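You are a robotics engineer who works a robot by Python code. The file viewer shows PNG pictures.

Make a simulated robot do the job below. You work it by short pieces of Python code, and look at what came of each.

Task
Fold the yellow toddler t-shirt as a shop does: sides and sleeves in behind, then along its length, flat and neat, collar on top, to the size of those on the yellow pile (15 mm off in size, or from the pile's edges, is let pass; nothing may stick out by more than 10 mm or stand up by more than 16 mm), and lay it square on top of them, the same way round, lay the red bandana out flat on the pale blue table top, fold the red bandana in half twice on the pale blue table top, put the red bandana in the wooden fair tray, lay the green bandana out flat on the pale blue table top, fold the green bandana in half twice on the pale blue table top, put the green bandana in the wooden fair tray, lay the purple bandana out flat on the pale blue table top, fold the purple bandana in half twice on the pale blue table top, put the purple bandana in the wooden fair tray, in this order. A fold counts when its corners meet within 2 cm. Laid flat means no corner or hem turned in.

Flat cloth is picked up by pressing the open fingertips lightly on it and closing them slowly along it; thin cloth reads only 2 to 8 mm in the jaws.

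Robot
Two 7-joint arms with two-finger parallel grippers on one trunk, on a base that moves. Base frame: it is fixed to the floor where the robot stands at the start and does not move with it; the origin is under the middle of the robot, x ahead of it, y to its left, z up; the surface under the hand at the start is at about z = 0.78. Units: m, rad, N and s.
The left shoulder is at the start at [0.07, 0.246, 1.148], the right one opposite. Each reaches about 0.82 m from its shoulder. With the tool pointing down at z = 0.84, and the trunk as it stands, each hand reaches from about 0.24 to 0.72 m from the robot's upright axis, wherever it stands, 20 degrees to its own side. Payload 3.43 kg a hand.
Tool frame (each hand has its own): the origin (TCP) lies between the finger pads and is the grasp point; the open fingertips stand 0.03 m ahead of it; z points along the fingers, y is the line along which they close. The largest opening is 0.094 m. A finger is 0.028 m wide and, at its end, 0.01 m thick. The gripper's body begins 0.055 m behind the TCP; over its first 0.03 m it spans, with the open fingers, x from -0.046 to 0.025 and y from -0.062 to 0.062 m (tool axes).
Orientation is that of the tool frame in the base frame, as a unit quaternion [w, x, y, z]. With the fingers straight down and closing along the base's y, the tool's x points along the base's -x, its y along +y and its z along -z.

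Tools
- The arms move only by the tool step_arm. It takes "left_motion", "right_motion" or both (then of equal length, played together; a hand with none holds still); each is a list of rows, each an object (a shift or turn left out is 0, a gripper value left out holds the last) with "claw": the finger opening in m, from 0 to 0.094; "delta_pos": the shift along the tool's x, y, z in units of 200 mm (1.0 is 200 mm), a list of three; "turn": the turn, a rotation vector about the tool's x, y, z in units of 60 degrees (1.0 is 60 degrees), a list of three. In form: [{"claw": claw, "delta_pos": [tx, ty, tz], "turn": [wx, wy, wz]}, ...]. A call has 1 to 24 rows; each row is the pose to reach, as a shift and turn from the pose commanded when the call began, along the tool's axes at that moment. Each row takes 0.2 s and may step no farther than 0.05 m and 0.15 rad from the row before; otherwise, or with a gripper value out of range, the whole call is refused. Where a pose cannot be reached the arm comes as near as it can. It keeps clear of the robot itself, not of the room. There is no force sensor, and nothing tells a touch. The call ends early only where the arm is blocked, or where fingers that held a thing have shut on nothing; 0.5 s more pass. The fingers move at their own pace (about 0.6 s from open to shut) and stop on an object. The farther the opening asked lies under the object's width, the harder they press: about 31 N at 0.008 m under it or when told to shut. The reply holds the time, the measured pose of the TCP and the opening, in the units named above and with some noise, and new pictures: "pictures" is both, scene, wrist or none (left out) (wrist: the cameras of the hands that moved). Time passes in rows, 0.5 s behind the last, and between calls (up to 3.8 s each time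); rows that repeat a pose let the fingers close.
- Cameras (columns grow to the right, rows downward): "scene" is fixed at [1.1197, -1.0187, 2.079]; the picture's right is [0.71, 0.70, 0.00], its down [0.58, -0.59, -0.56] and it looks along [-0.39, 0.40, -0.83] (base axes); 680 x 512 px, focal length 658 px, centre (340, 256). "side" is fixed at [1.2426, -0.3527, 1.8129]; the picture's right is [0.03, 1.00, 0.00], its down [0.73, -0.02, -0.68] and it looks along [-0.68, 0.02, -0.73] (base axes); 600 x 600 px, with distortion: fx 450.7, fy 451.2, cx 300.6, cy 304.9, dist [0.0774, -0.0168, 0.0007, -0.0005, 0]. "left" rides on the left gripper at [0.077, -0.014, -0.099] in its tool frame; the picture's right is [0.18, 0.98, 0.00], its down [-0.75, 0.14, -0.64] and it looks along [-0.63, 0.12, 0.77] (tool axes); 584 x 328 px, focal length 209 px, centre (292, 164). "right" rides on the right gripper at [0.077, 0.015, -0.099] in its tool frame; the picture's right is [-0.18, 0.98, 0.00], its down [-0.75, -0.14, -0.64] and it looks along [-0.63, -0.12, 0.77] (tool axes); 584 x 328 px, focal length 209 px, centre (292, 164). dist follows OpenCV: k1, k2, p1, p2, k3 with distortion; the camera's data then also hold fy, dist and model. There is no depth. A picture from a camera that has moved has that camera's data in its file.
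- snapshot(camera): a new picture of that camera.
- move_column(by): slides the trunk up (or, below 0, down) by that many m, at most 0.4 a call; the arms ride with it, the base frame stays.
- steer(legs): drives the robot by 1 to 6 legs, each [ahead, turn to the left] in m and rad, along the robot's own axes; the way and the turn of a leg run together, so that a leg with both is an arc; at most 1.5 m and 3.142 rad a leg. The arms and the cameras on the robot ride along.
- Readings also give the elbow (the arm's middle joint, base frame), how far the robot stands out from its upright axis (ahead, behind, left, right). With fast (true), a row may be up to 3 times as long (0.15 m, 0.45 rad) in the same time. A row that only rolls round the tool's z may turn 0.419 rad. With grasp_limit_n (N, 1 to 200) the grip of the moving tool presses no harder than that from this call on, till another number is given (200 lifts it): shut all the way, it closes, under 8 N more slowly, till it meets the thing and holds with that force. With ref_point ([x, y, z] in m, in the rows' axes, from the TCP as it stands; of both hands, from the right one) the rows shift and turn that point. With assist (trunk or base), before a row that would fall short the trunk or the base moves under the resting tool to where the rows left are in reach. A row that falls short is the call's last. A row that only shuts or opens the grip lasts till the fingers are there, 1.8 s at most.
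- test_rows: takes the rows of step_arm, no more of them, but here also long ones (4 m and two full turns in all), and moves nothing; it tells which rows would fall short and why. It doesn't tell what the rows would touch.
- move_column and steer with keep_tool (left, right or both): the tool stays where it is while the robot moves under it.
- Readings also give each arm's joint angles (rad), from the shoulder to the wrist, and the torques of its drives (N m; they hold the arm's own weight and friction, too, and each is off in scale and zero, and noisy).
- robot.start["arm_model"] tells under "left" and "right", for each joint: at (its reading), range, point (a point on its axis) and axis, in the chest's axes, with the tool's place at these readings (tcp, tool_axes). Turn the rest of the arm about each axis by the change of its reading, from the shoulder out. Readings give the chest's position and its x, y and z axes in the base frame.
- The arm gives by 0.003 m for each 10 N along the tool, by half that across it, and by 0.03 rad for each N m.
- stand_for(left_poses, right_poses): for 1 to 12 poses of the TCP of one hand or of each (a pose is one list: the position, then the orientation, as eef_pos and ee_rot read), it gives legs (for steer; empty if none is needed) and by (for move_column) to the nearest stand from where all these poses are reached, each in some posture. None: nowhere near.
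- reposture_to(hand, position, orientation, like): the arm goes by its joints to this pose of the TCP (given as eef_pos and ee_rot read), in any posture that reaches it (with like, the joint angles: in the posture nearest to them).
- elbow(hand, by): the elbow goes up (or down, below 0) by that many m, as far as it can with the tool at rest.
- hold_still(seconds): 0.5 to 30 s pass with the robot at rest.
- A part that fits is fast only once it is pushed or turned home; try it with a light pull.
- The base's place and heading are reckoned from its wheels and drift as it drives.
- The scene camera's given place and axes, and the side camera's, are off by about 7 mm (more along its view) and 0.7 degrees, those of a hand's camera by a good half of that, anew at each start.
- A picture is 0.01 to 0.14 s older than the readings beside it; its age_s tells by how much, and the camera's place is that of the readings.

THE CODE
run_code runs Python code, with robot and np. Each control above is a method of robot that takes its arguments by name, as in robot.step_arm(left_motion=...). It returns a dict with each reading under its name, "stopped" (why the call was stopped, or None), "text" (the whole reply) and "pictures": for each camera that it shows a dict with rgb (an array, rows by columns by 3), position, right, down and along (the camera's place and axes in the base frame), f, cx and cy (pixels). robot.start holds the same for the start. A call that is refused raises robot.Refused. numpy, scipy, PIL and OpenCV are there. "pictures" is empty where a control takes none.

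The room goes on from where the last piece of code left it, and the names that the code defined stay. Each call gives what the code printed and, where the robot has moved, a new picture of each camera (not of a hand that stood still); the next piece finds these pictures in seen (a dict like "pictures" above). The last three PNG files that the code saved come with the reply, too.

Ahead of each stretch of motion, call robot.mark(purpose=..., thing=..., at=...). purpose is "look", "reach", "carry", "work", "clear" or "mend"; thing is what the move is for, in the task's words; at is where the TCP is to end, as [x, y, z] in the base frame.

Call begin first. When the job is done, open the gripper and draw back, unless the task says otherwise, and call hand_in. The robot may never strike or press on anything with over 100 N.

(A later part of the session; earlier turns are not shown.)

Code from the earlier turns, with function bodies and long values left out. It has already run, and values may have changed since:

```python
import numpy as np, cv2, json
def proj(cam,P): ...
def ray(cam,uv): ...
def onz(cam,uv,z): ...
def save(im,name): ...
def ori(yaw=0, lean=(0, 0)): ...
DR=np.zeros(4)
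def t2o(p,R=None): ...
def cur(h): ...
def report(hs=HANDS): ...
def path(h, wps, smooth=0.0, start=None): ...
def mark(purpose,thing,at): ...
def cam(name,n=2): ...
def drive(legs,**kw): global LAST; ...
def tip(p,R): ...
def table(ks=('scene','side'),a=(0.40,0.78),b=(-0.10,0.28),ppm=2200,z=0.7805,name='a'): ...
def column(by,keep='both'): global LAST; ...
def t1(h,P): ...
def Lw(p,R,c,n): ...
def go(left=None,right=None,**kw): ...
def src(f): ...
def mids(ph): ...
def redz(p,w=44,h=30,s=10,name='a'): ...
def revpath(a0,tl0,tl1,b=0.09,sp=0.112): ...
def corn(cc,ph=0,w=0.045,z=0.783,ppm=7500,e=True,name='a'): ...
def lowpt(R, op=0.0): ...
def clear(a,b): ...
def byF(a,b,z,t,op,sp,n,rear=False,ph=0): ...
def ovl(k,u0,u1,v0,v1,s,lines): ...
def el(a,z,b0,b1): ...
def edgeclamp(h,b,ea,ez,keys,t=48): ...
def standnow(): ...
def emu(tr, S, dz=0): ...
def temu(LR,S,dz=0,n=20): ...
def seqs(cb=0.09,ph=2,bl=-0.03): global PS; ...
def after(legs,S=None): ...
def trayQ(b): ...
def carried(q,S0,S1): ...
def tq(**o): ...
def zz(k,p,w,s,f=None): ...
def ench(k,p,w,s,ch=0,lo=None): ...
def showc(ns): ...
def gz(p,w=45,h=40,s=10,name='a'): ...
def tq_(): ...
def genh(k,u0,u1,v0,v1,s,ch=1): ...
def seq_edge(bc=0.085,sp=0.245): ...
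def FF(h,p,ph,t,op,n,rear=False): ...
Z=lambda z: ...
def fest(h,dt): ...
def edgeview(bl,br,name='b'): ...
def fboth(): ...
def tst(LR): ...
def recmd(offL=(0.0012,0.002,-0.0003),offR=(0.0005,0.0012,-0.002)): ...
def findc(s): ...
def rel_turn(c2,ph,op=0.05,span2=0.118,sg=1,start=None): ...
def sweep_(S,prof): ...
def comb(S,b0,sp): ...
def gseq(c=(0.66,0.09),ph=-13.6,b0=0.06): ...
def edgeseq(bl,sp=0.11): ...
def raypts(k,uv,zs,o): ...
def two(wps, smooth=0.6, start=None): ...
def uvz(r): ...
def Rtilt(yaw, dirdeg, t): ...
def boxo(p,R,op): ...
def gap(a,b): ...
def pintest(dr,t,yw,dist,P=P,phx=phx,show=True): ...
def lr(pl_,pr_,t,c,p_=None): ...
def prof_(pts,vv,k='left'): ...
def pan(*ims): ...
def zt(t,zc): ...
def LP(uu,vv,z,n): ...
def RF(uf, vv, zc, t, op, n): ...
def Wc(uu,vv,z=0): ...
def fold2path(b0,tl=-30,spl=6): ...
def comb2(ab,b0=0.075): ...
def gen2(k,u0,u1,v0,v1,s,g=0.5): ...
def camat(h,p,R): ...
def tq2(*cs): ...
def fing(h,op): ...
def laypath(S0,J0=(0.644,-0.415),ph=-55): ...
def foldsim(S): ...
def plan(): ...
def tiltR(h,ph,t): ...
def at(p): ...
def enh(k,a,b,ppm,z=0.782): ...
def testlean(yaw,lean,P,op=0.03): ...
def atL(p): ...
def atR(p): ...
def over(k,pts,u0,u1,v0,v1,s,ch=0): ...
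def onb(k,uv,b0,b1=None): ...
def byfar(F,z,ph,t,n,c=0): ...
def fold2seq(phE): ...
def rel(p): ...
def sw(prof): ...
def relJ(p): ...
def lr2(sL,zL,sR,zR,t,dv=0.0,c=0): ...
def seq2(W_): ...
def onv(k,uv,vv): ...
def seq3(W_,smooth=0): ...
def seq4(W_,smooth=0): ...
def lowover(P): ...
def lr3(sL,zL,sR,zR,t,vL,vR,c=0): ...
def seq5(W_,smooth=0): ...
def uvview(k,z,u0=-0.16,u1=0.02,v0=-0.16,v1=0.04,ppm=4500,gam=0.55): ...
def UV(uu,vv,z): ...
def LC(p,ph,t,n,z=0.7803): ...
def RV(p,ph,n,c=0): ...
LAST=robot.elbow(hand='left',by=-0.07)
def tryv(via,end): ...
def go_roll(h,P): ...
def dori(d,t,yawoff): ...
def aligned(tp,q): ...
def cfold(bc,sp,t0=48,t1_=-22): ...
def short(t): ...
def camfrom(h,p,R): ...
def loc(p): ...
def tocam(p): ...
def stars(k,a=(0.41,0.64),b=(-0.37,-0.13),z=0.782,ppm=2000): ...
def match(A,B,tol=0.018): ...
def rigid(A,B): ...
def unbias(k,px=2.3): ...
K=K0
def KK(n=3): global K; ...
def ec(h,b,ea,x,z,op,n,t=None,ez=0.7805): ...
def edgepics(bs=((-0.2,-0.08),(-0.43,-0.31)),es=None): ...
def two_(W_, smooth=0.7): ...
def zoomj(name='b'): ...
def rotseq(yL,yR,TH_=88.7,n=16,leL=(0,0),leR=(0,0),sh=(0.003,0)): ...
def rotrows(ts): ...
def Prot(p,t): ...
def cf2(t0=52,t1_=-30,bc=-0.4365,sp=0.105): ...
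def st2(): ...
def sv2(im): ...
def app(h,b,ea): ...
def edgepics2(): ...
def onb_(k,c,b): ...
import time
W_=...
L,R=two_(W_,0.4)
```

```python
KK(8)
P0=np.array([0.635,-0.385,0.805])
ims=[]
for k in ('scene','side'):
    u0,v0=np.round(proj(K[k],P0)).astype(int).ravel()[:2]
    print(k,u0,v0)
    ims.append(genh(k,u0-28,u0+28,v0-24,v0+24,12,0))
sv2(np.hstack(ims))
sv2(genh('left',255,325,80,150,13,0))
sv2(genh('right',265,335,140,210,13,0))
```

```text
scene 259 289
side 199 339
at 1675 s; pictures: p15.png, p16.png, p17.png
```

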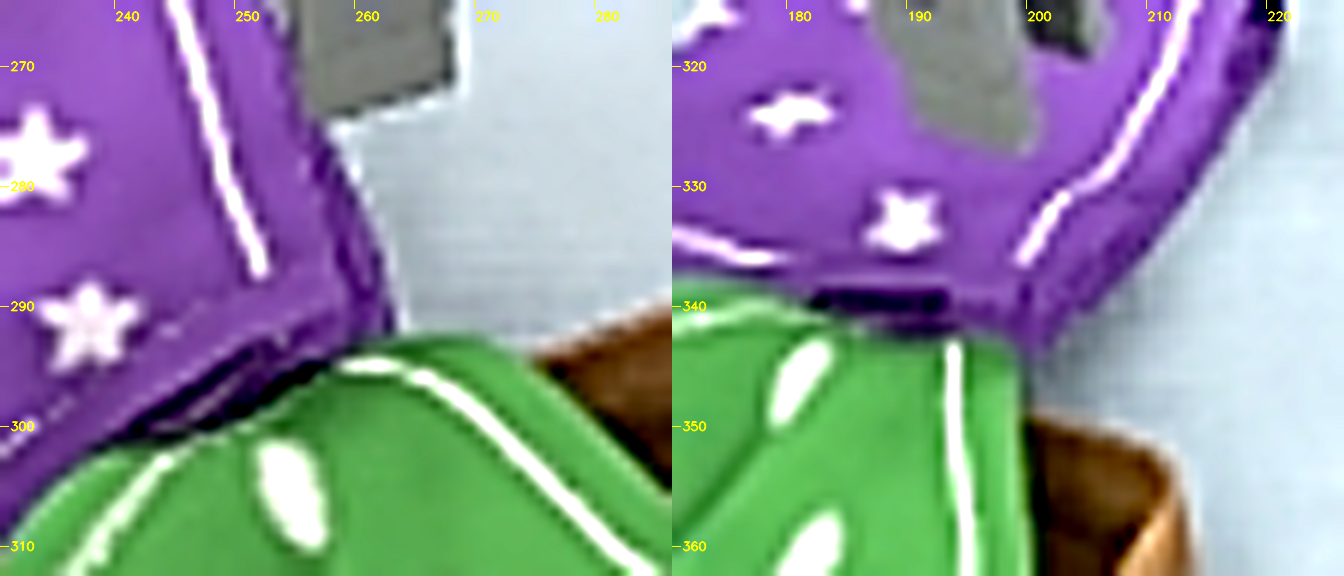

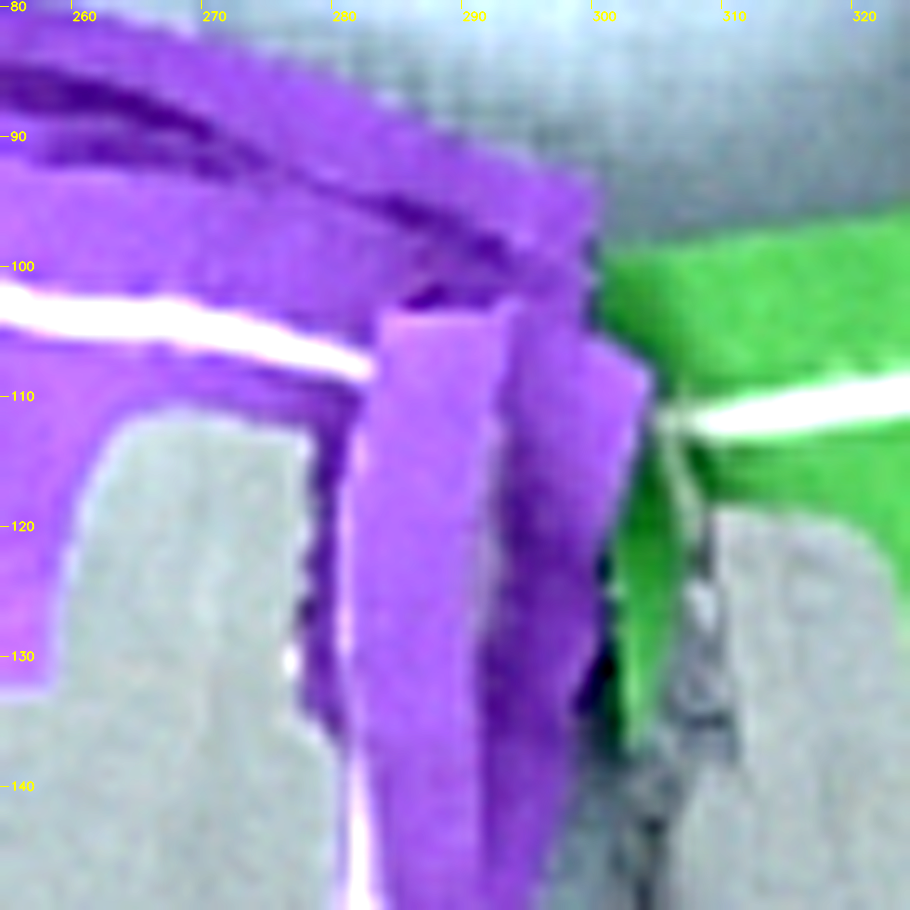

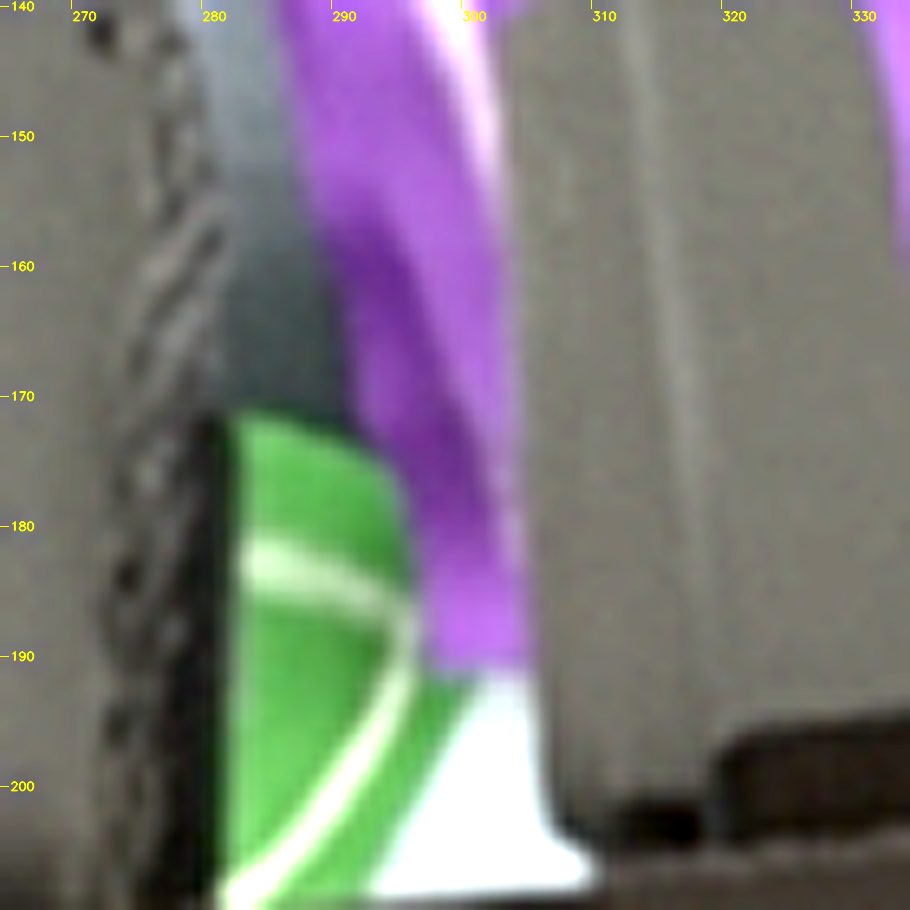

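```python
for nm,uv in (('Pb',(292.5,103.3)),('Pb_crease',(283.2,103.5)),('Pc',(303.5,108.3)),('J',(299.5,94)),('Pd',(299,101))):
    print(nm)
    for z in (0.795,0.80,0.805,0.81,0.815,0.82,0.825,0.83):
        p=onz(K['left'],uv,z);print('  ',z,np.round(p,4).ravel(),[np.round(proj(K[k],p),1).ravel() for k in ('scene','side','right')])
```

```text
Pb
   0.795 [ 0.6387 -0.3868  0.795 ] [array([258.9, 293. ]), array([198.3, 342.3]), array([307.7, 185.1])]
   0.8 [ 0.6383 -0.3847  0.8   ] [array([259.5, 291.4]), array([198.8, 341.4]), array([308.3, 188.6])]
   0.805 [ 0.6379 -0.3826  0.805 ] [array([260.1, 289.8]), array([199.2, 340.4]), array([308.9, 192.1])]
   0.81 [ 0.6376 -0.3804  0.81  ] [array([260.7, 288.3]), array([199.7, 339.4]), array([309.6, 195.7])]
   0.815 [ 0.6372 -0.3783  0.815 ] [array([261.4, 286.7]), array([200.1, 338.4]), array([310.3, 199.4])]
   0.82 [ 0.6369 -0.3762  0.82  ] [array([262. , 285.1]), array([200.6, 337.4]), array([310.9, 203.1])]
   0.825 [ 0.6365 -0.374   0.825 ] [array([262.6, 283.5]), array([201. , 336.4]), array([311.6, 206.9])]
   0.83 [ 0.6362 -0.3719  0.83  ] [array([263.2, 281.9]), array([201.5, 335.4]), array([312.3, 210.8])]
Pb_crease
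   0.795 [ 0.6287 -0.3889  0.795 ] [array([256.7, 289.8]), array([199.5, 339.5]), array([314.3, 183.3])]
   0.8 [ 0.6286 -0.3867  0.8   ] [array([257.4, 288.3]), array([199.9, 338.6]), array([314.8, 186.8])]
   0.805 [ 0.6285 -0.3845  0.805 ] [array([258. , 286.8]), array([200.3, 337.7]), array([315.4, 190.4])]
   0.81 [ 0.6284 -0.3824  0.81  ] [array([258.7, 285.3]), array([200.7, 336.8]), array([315.9, 194. ])]
   0.815 [ 0.6282 -0.3802  0.815 ] [array([259.3, 283.8]), array([201.2, 335.9]), array([316.5, 197.7])]
   0.82 [ 0.6281 -0.378   0.82  ] [array([260. , 282.3]), array([201.6, 334.9]), array([317.1, 201.5])]
   0.825 [ 0.628  -0.3758  0.825 ] [array([260.7, 280.8]), array([202., 334.]), array([317.7, 205.4])]
   0.83 [ 0.6278 -0.3736  0.83  ] [array([261.4, 279.2]), array([202.5, 333. ]), array([318.2, 209.3])]
Pc
   0.795 [ 0.6516 -0.3903  0.795 ] [array([259.2, 298. ]), array([194.9, 345.4]), array([298.5, 184.6])]
   0.8 [ 0.651  -0.3881  0.8   ] [array([259.8, 296.3]), array([195.4, 344.3]), array([299.2, 188.1])]
   0.805 [ 0.6503 -0.3859  0.805 ] [array([260.4, 294.6]), array([195.9, 343.3]), array([300. , 191.6])]
   0.81 [ 0.6497 -0.3837  0.81  ] [array([261., 293.]), array([196.4, 342.2]), array([300.8, 195.3])]
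   0.815 [ 0.649  -0.3815  0.815 ] [array([261.6, 291.3]), array([196.9, 341.2]), array([301.6, 198.9])]
   0.82 [ 0.6484 -0.3793  0.82  ] [array([262.3, 289.6]), array([197.5, 340.1]), array([302.4, 202.7])]
   0.825 [ 0.6477 -0.377   0.825 ] [array([262.9, 287.8]), array([198. , 339.1]), array([303.3, 206.5])]
   0.83 [ 0.6471 -0.3748  0.83  ] [array([263.5, 286.1]), array([198.5, 338. ]), array([304.1, 210.3])]
J
   0.795 [ 0.6441 -0.3754  0.795 ] [array([264.4, 293.3]), array([200.9, 344.9]), array([305.1, 191. ])]
   0.8 [ 0.6436 -0.3735  0.8   ] [array([264.9, 291.7]), array([201.3, 343.9]), array([305.8, 194.3])]
   0.805 [ 0.6431 -0.3716  0.805 ] [array([265.4, 290.1]), array([201.7, 342.9]), array([306.4, 197.6])]
   0.81 [ 0.6427 -0.3698  0.81  ] [array([265.9, 288.5]), array([202.1, 341.8]), array([307.1, 201.1])]
   0.815 [ 0.6422 -0.3679  0.815 ] [array([266.4, 287. ]), array([202.5, 340.8]), array([307.8, 204.5])]
   0.82 [ 0.6417 -0.366   0.82  ] [array([266.9, 285.4]), array([202.9, 339.7]), array([308.5, 208.1])]
   0.825 [ 0.6412 -0.3642  0.825 ] [array([267.4, 283.8]), array([203.3, 338.7]), array([309.2, 211.7])]
   0.83 [ 0.6407 -0.3623  0.83  ] [array([267.9, 282.1]), array([203.7, 337.6]), array([309.9, 215.4])]
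Pd
   0.795 [ 0.6451 -0.383   0.795 ] [array([261.3, 294.7]), array([198.3, 344.4]), array([303.7, 187.5])]
   0.8 [ 0.6446 -0.381   0.8   ] [array([261.9, 293.1]), array([198.8, 343.4]), array([304.4, 190.9])]
   0.805 [ 0.6441 -0.3789  0.805 ] [array([262.5, 291.5]), array([199.2, 342.4]), array([305.1, 194.4])]
   0.81 [ 0.6436 -0.3769  0.81  ] [array([263. , 289.9]), array([199.7, 341.3]), array([305.8, 197.9])]
   0.815 [ 0.6431 -0.3748  0.815 ] [array([263.6, 288.2]), array([200.1, 340.3]), array([306.5, 201.5])]
   0.82 [ 0.6426 -0.3728  0.82  ] [array([264.2, 286.6]), array([200.6, 339.3]), array([307.2, 205.1])]
   0.825 [ 0.6421 -0.3707  0.825 ] [array([264.8, 285. ]), array([201.1, 338.2]), array([308. , 208.9])]
   0.83 [ 0.6416 -0.3687  0.83  ] [array([265.4, 283.3]), array([201.5, 337.2]), array([308.7, 212.6])]
at 1675 s; pictures: none, as the robot has not moved
```

```python
import os,glob
print(src(save));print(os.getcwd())
fs=sorted(glob.glob('*.png'),key=os.path.getmtime)
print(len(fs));print([(f,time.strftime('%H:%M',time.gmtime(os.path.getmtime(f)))) for f in fs[-60:]])
print(standnow())
print(src(ori),src(dori),src(path),src(Lw),src(emu),src(temu),src(tst),src(drive),src(column))
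sv2(gen2('right',170,310,100,220,7))
sv2(gen2('left',290,440,40,200,6))
```

```text
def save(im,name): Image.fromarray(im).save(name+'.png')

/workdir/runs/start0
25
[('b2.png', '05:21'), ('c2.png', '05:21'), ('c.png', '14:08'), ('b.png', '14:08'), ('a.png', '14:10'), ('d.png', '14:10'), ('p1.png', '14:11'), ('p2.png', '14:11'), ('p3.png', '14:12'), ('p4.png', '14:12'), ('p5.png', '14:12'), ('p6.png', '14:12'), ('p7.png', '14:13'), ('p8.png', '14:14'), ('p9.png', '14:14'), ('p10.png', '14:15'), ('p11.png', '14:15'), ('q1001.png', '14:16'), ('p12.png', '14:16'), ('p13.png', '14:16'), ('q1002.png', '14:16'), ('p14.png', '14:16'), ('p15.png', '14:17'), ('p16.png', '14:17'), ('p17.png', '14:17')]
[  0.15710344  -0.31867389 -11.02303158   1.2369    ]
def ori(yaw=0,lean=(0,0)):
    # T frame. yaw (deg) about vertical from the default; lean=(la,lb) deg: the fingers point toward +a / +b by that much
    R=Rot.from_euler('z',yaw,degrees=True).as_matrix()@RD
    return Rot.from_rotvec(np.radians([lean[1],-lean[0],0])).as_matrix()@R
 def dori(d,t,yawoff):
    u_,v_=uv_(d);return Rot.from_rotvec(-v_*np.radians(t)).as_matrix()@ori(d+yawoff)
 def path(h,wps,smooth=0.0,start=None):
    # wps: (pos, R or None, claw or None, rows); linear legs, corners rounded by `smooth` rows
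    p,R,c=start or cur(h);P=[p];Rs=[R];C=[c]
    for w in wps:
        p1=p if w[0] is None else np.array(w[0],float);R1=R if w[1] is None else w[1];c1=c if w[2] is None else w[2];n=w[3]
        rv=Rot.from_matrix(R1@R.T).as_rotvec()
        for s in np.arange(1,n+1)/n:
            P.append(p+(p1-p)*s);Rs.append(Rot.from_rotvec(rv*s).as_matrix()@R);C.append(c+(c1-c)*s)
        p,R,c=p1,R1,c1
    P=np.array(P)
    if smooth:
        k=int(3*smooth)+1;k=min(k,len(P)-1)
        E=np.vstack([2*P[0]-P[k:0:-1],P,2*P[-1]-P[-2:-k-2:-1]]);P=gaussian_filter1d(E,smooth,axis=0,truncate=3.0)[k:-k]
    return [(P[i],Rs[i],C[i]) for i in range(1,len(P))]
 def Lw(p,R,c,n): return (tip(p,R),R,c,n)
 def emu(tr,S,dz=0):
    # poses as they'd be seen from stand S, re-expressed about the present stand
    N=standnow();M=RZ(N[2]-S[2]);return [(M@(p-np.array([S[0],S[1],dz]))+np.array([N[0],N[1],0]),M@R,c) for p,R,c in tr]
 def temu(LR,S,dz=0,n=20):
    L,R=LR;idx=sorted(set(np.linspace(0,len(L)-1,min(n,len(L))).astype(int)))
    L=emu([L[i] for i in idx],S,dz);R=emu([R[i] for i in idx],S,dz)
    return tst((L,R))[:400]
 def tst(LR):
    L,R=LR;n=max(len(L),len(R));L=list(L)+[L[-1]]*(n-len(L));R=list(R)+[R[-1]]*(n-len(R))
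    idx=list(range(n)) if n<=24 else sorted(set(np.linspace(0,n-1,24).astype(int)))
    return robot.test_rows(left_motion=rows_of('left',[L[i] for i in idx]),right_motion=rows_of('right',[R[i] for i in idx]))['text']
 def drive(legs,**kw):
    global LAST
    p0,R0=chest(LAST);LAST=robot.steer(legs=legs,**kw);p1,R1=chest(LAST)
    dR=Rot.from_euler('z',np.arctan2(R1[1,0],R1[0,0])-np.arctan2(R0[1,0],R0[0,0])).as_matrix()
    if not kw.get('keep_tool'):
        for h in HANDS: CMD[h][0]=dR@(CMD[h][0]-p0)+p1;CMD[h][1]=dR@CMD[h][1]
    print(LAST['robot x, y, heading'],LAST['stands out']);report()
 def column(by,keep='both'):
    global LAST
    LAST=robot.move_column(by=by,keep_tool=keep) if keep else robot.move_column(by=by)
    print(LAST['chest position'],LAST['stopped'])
at 1675 s; pictures: p18.png, p19.png
```

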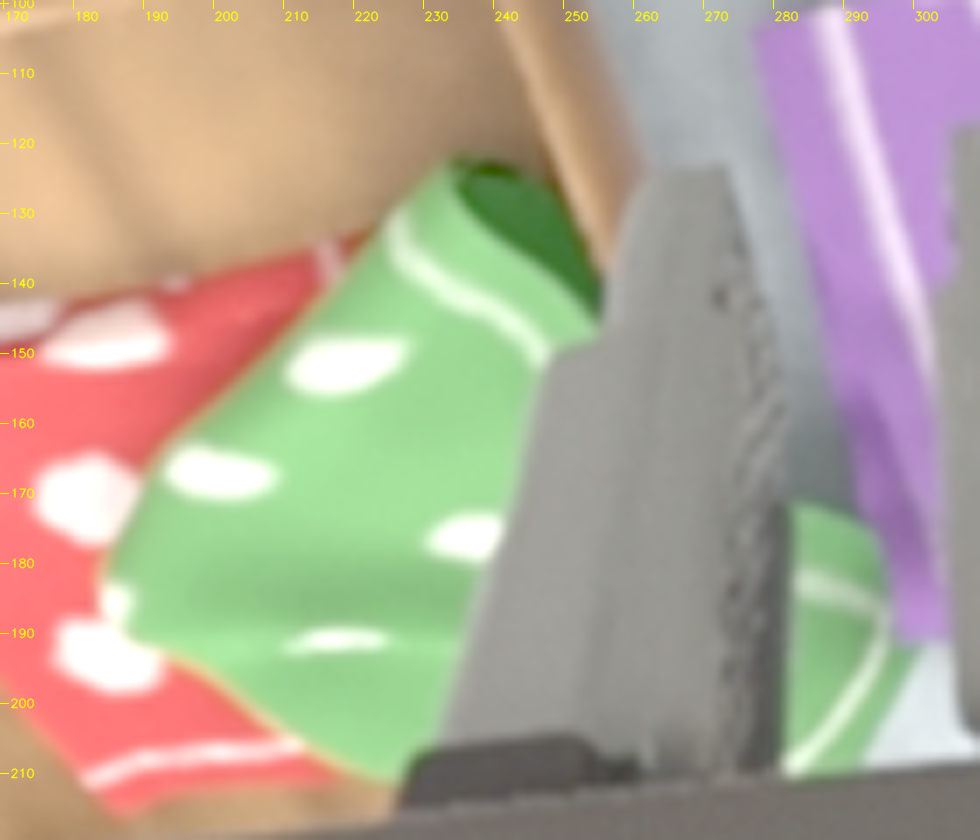

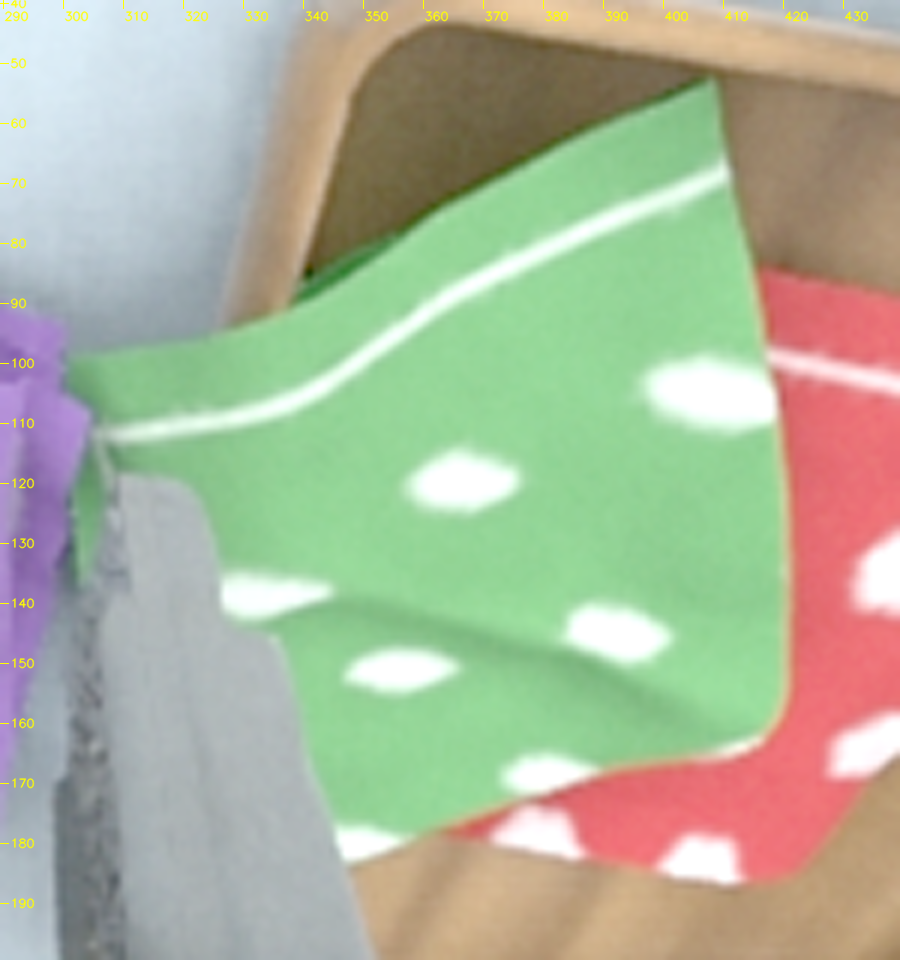

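```python
P0=np.array([0.74,-0.41,0.81])
for k in ('scene','side'):
    u0,v0=np.round(proj(K[k],P0)).astype(int).ravel()[:2]
    print(k,u0,v0)
    w=58 if k=='scene' else 44
    sv2(gen2(k,u0-w,u0+w,v0-w,v0+w,8 if k=='scene' else 11,0.7))
```

```text
scene 262 330
side 170 364
at 1675 s; pictures: p20.png, p21.png
```

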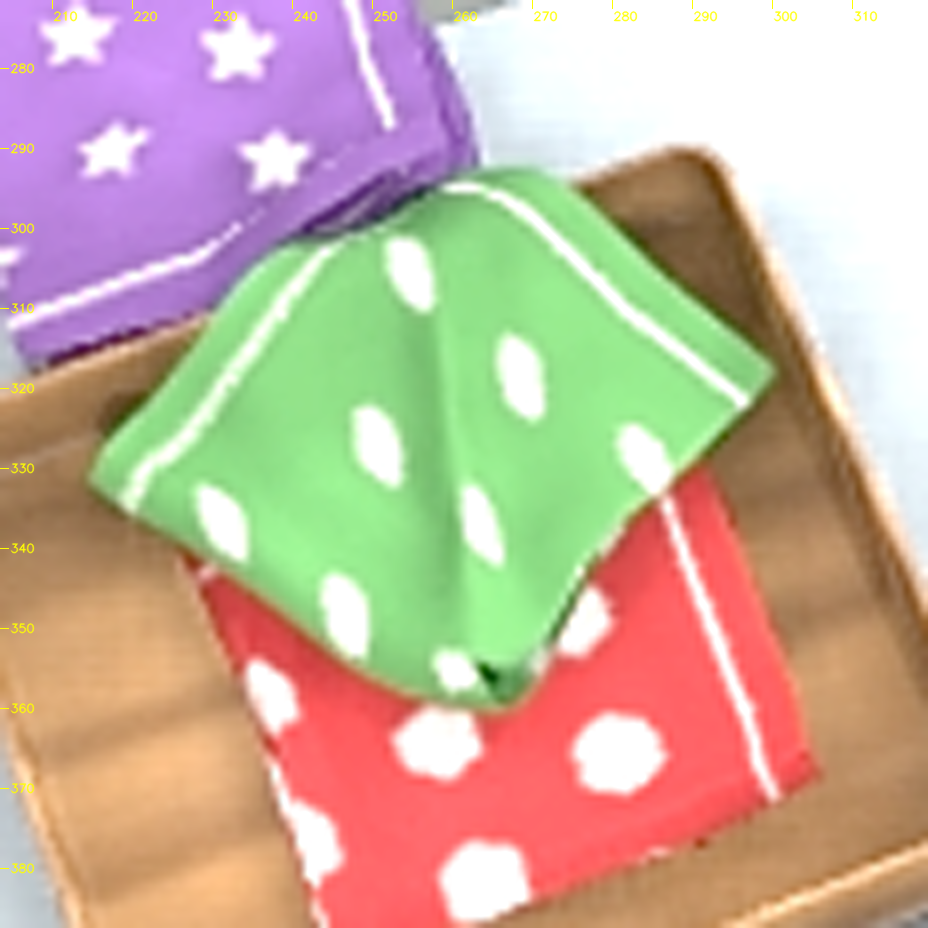

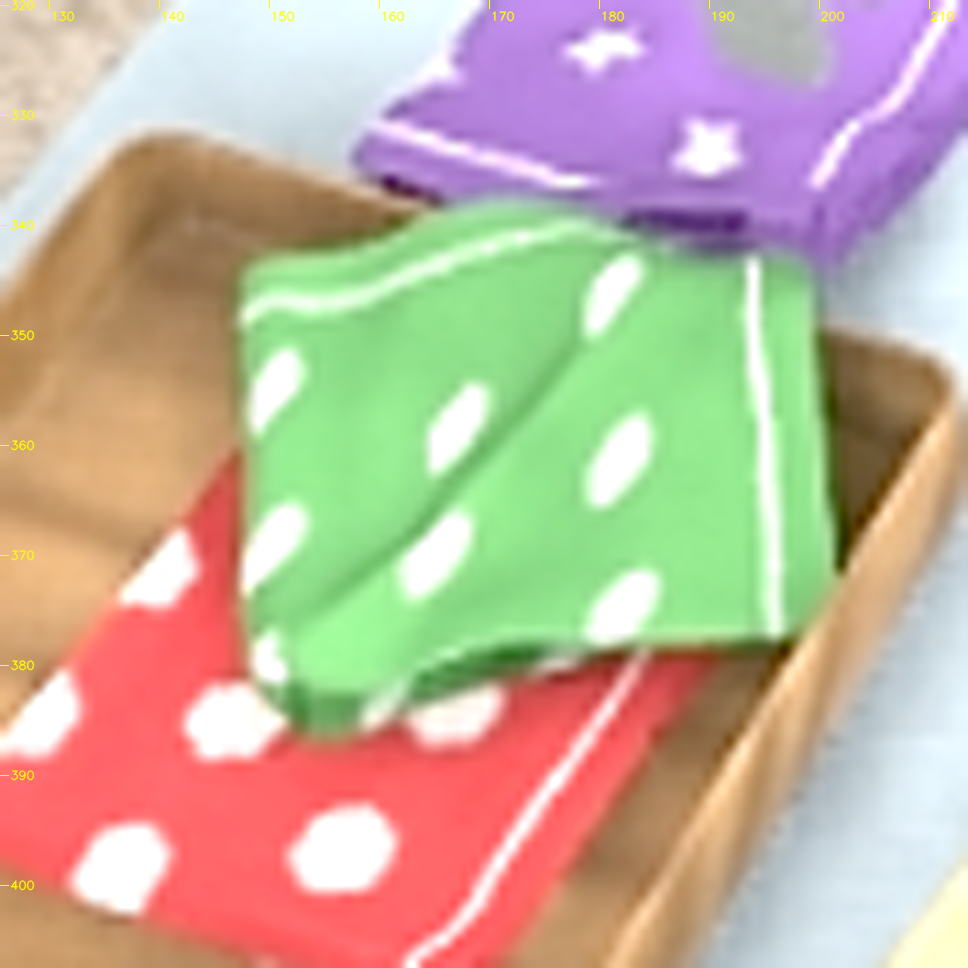

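```python
print('left corner',tq(scene=(300.3,318),left=(408.7,52.5),side=(201.5,376.5)))
print('left line end',tq(scene=(296.7,321.7),left=(410.5,68),side=(196,377)))
print('right corner',tq(scene=(214.7,331.5),right=(233,122.5),side=(147.5,344)))
print('right line end',tq(scene=(219.5,335),right=(225,133),side=(147.5,348.5)))
print('spot near J',tq(scene=(254.5,305.5),left=(333,138.5),side=(181.2,346.3)))
print('spot L',tq(scene=(268.6,318.6),left=(366.5,119.7),side=(182,361.3)))
print('spot R',tq(scene=(250.7,327.2),left=(356,151),side=(167.2,358.3),right=(238,176)))
print('spot mid',tq(scene=(263.7,337),left=(392.5,145),side=(165.2,370),right=(215.5,191)))
print('spot RR',tq(scene=(231.2,336.7),side=(150.5,355),right=(218.5,151.5)))
print('spot RRfar',tq(scene=(246.7,348.5),side=(150.5,369.3),right=(200.5,167.5),left=(380,168.5)))
print('spot LL',tq(scene=(284,328.8),left=(408,105),side=(182.3,375)))
print('closed',tq(scene=(265.5,358),left=(418,161),side=(154,383)))
print('red far-left',tq(scene=(305.5,368),left=(490,100)))
print('red spot',tq(scene=(280.7,365.7),side=(156.5,396.5)))
```

```text
left corner (array([ 0.7362, -0.3199,  0.796 ]), [1.4, 1.8, 0.5])
left line end (array([ 0.7437, -0.3313,  0.7986]), [1.0, 1.5, 0.8])
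right corner (array([ 0.7031, -0.5077,  0.8072]), [0.7, 1.0, 1.4])
right line end (array([ 0.7161, -0.4988,  0.8083]), [1.4, 0.7, 1.3])
spot near J (array([ 0.6851, -0.4071,  0.8239]), [1.8, 1.8, 0.3])
spot L (array([ 0.7189, -0.387 ,  0.8083]), [1.7, 2.0, 0.5])
spot R (array([ 0.7245, -0.4305,  0.8063]), [1.9, 2.4, 0.8, 2.1])
spot mid (array([ 0.7613, -0.4122,  0.811 ]), [2.6, 2.9, 0.9, 3.6])
spot RR (array([ 0.7322, -0.4771,  0.8107]), [0.9, 0.9, 0.6])
spot RRfar (array([ 0.7685, -0.4533,  0.8037]), [1.8, 0.2, 1.3, 2.1])
spot LL (array([ 0.7552, -0.3637,  0.8071]), [1.7, 1.9, 0.9])
closed (array([ 0.804 , -0.4233,  0.8073]), [1.7, 3.6, 4.5])
red far-left (array([ 0.8516, -0.3486,  0.7897]), [2.8, 2.8])
red spot (array([ 0.8274, -0.3989,  0.7915]), [0.3, 0.3])
at 1675 s; pictures: none, as the robot has not moved
```

```python
print(LAST['stands out']);print(LAST['text'][:1500])
sv2(gen2('scene',150,320,80,270,5,0.45))
sv2(gen2('side',240,380,190,340,6,0.45))
sv2(np.vstack([gen2('right',380,584,0,240,3,0.45),gen2('left',0,204,0,240,3,0.45)]))
```

```text
[0.57, 0.27, 0.4, 0.36]
t: 1675.0
left_eef_pos: [0.432, -0.5883, 0.9146]
left_ee_rot: [0.0, 0.838, 0.546, -0.003]
left_grip_width: 0.0191
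left_joint angles: [1.299, 0.424, 1.524, 1.606, -1.304, -1.703, 0.34]
left_joint torques: [15.4, 0.85, 6.47, 1.84, -0.26, -0.09, -0.06]
left_elbow: [0.483, -0.26, 1.162]
right_eef_pos: [0.3707, -0.7296, 0.9104]
right_ee_rot: [-0.001, -0.547, 0.837, 0.002]
right_grip_width: 0.0203
right_joint angles: [2.002, 0.187, 0.567, 1.592, -0.717, -0.876, -0.634]
right_joint torques: [17.78, 2.16, 5.54, -3.79, 0.14, -0.08, -0.01]
right_elbow: [0.135, -0.777, 1.334]
left joints allow a turn about the tool's z of: [3.316, -3.665]
right joints allow a turn about the tool's z of: [3.142, -2.618]
trunk travel left (down, up): [-0.818, 0.022]
robot x, y, heading: [0.0105, -0.3444, -0.602]
stands out: [0.57, 0.27, 0.4, 0.36]
chest position: [0.0147, -0.3494, 1.2369]
chest axes: [[0.8241, -0.5665, -0.0004], [0.5665, 0.8241, 0.0], [0.0004, -0.0002, 1.0]]
at 1675 s; pictures: p22.png, p23.png, p24.png
```

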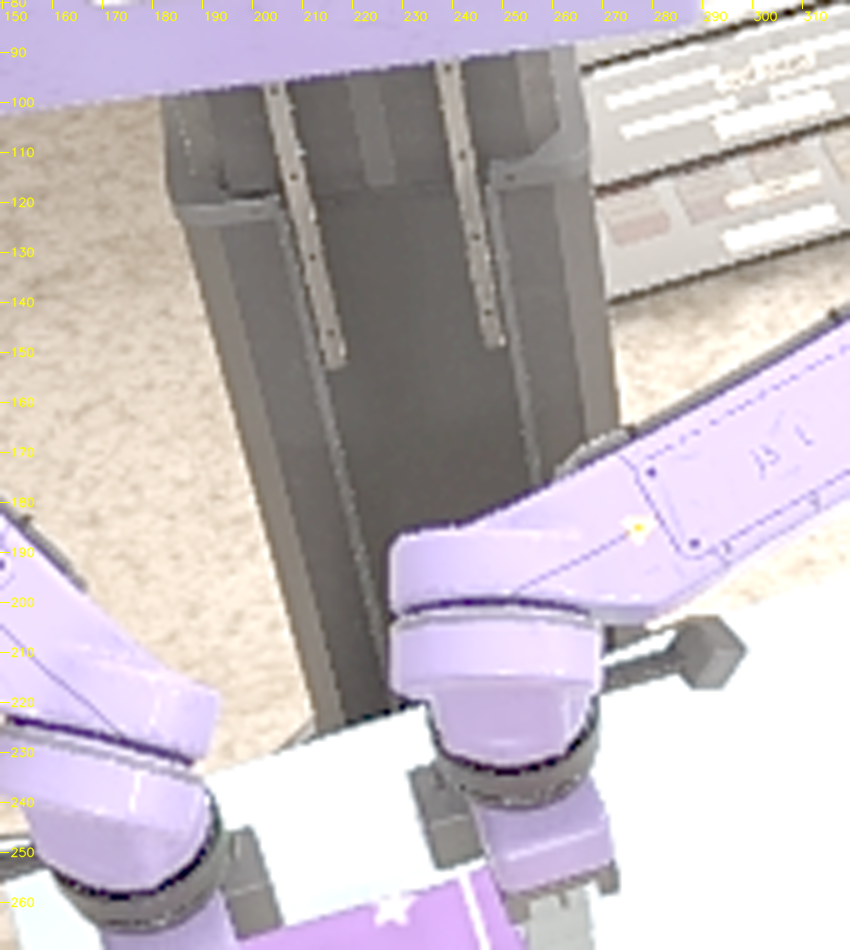

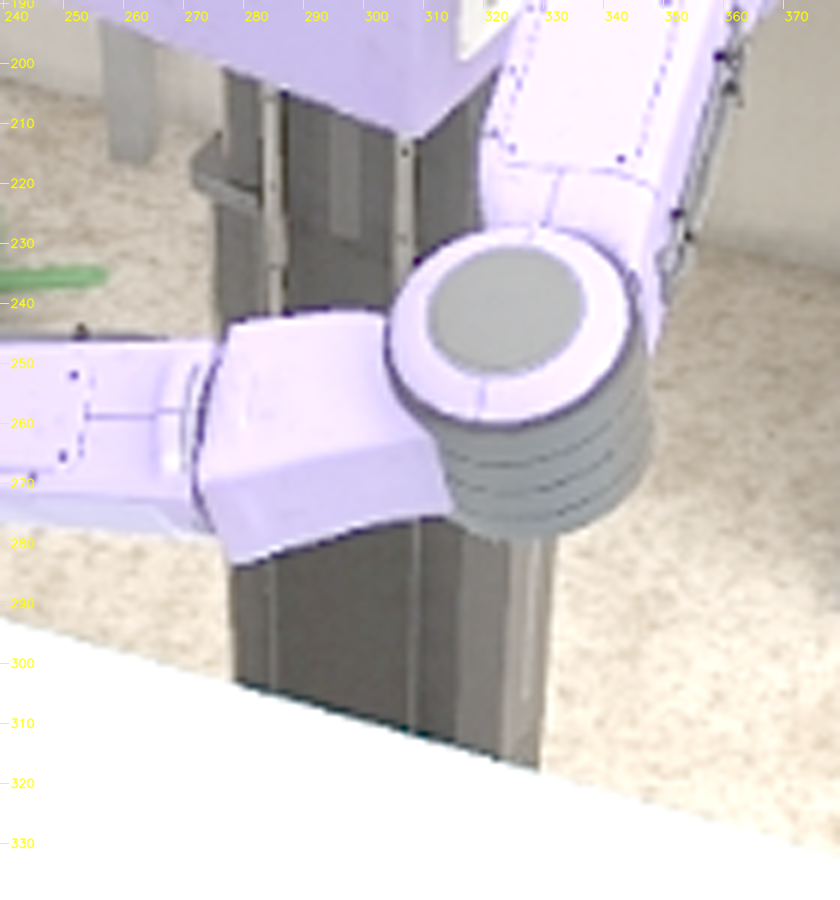

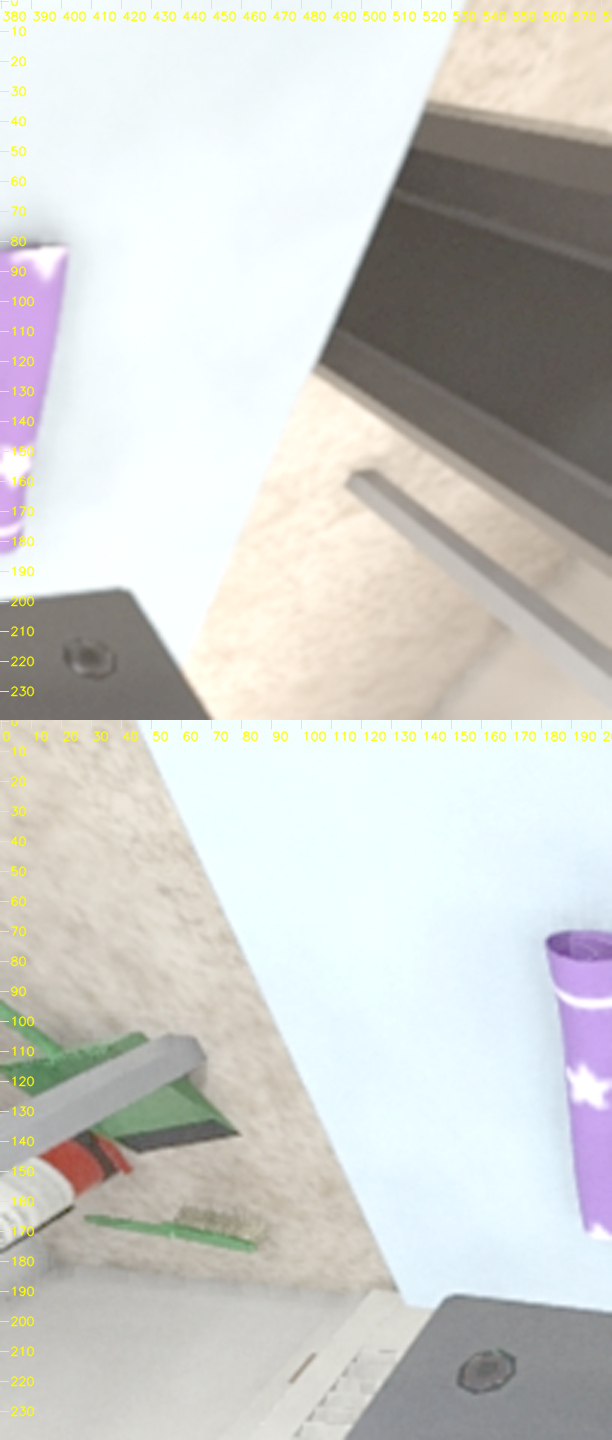

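```python
print(tq(scene=(205,123),side=(283,224.5)))
print(tq(scene=(186,122),side=(272,220)))
def vline(obs):
    A=[];B=[]
    for k,uv in obs:
        d=ray(K[k],np.array(uv,float)).ravel();n=np.array([-d[1],d[0]]);n/=np.linalg.norm(n);A.append(n);B.append(n@K[k]['position'][:2])
    return np.linalg.lstsq(np.array(A),np.array(B),rcond=None)[0].round(3)
print('front right groove',vline([('scene',(222,190)),('side',(285,300)),('right',(560,83))]))
print('front left groove',vline([('scene',(255,160)),('side',(308.5,300)),('right',(560,150))]))
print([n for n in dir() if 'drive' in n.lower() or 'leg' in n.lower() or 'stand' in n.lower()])
print(robot.start['stands out'])
```

```text
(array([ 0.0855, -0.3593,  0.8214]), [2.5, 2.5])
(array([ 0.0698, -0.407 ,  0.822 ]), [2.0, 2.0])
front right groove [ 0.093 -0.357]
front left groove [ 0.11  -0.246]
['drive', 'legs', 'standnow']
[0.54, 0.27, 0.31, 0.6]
at 1675 s; pictures: none, as the robot has not moved
```

```python
print('line end',tq(scene=(252.3,287),left=(282.5,108),side=(199.5,336.3)))
print('star corner',tq(scene=(237.8,291.3),side=(189.7,333)))
print('star L1',tq(scene=(233.3,277.3),left=(234,121.7)))
print('star L2',tq(left=(196,121),right=(383,154.5)))
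print('star R',tq(scene=(217.3,290.3),side=(180.3,324),right=(331,127)))
print('A top',tq(left=(184.5,82),right=(386,183)))
print('C',tq(left=(194,171.5),right=(402,82.5)),onz(K['right'],(402,82.5),0.785),onz(K['left'],(194,171.5),0.785))
print('B',onz(K['right'],(277.5,104),0.785))
print(src(gap),src(boxo),src(tip),src(cur),src(t1),src(short));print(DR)
print(src(t2o),src(cam),src(stars),src(match))
```

```text
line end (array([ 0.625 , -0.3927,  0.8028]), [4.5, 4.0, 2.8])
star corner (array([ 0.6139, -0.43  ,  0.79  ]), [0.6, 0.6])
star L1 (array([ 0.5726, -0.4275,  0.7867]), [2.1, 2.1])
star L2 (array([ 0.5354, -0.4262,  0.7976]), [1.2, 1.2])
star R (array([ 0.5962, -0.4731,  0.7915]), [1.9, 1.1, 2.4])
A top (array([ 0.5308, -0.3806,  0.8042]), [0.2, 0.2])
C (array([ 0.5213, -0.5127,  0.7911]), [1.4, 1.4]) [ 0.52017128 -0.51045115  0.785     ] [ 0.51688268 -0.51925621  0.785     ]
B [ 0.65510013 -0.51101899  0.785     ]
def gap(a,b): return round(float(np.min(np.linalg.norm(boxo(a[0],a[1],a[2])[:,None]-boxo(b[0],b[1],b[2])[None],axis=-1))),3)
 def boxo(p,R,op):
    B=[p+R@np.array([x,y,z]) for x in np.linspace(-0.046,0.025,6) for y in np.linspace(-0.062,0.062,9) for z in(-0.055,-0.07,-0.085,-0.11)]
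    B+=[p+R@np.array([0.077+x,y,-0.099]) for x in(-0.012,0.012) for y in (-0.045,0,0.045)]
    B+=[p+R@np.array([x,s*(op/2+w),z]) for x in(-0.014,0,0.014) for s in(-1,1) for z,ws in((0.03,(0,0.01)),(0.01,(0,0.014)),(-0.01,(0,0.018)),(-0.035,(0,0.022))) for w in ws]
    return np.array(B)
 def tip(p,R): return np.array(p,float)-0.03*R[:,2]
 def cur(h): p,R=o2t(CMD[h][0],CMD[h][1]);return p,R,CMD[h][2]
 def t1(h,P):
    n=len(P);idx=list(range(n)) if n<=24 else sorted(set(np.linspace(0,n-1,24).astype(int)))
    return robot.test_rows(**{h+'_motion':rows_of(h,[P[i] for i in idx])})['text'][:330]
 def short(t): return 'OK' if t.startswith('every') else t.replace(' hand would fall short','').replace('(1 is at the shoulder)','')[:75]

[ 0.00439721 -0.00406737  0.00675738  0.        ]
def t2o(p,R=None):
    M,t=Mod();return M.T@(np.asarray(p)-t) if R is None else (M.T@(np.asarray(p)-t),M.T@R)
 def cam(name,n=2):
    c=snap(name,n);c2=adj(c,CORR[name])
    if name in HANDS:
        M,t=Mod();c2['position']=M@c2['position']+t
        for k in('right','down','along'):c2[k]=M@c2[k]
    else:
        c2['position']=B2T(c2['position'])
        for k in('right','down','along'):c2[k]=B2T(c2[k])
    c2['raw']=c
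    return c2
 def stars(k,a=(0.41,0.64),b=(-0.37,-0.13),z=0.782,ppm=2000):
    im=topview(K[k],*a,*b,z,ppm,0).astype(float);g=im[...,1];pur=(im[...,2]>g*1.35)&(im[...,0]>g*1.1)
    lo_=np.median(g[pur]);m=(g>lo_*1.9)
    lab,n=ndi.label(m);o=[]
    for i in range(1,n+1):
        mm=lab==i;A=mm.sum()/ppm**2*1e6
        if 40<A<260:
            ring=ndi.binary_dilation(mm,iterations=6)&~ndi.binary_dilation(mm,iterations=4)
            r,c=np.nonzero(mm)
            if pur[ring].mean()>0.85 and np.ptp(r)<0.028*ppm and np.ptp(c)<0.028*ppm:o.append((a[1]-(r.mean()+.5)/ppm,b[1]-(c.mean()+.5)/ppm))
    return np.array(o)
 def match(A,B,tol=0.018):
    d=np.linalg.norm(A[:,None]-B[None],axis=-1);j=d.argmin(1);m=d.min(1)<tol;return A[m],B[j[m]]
at 1675 s; pictures: none, as the robot has not moved
```

```python
R0=tiltR('left',0,0)
b_=-0.397
L=path('left',[Lw(np.array([0.606,b_+0.004,0.825]),R0,0.0,3),Lw(np.array([0.608,b_,0.8065]),R0,0.0,2),Lw(np.array([0.620,b_,0.803]),R0,0.0,2),Lw(np.array([0.628,b_,0.798]),R0,0.0,2),Lw(np.array([0.631,b_,0.790]),R0,0.0,2),Lw(np.array([0.631,b_,0.7815]),R0,0.0,2),Lw(np.array([0.631,b_,0.7815]),R0,0.0,1)],0.4)
print(t1('left',L),min(gap(l,cur('right')) for l in L))
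mark('work','purple bandana',(0.631,b_,0.8115))
go(L,None)
KK(3)
sv2(genh('left',150,450,20,200,3,0))
L=path('left',[Lw(np.array([0.631,b_,0.80]),R0,0.0,2),Lw(np.array([0.605,-0.375,0.875]),R0,0.0,3)],0.5)
mark('clear','purple bandana',(0.605,-0.375,0.905))
go(L,None)
KK(6)
sv2(genh('left',180,420,50,190,5,0))
ims=[]
for k in ('scene','side'):
    u0,v0=np.round(proj(K[k],np.array([0.635,-0.385,0.805]))).astype(int).ravel()[:2]
    ims.append(genh(k,u0-28,u0+28,v0-24,v0+24,12,0))
sv2(np.hstack(ims))
```

```text
every row is in reach 0.039
left at [ 0.6307 -0.3987  0.8131] off mm [-0.3 -1.7  1.6] rot [-0.003  0.002 -0.006] grip 0.0 q [ 1.13  0.26  1.47  1.33 -1.51 -1.51  0.21]
left at [ 0.6051 -0.3767  0.9044] off mm [ 0.1 -1.7 -0.6] rot [-0.006  0.002 -0.006] grip 0.0 q [ 1.27  0.42  1.5   1.68 -1.35 -1.69  0.42]
at 1680 s; pictures: scene, left, side, p25.png, p26.png, p27.png
```

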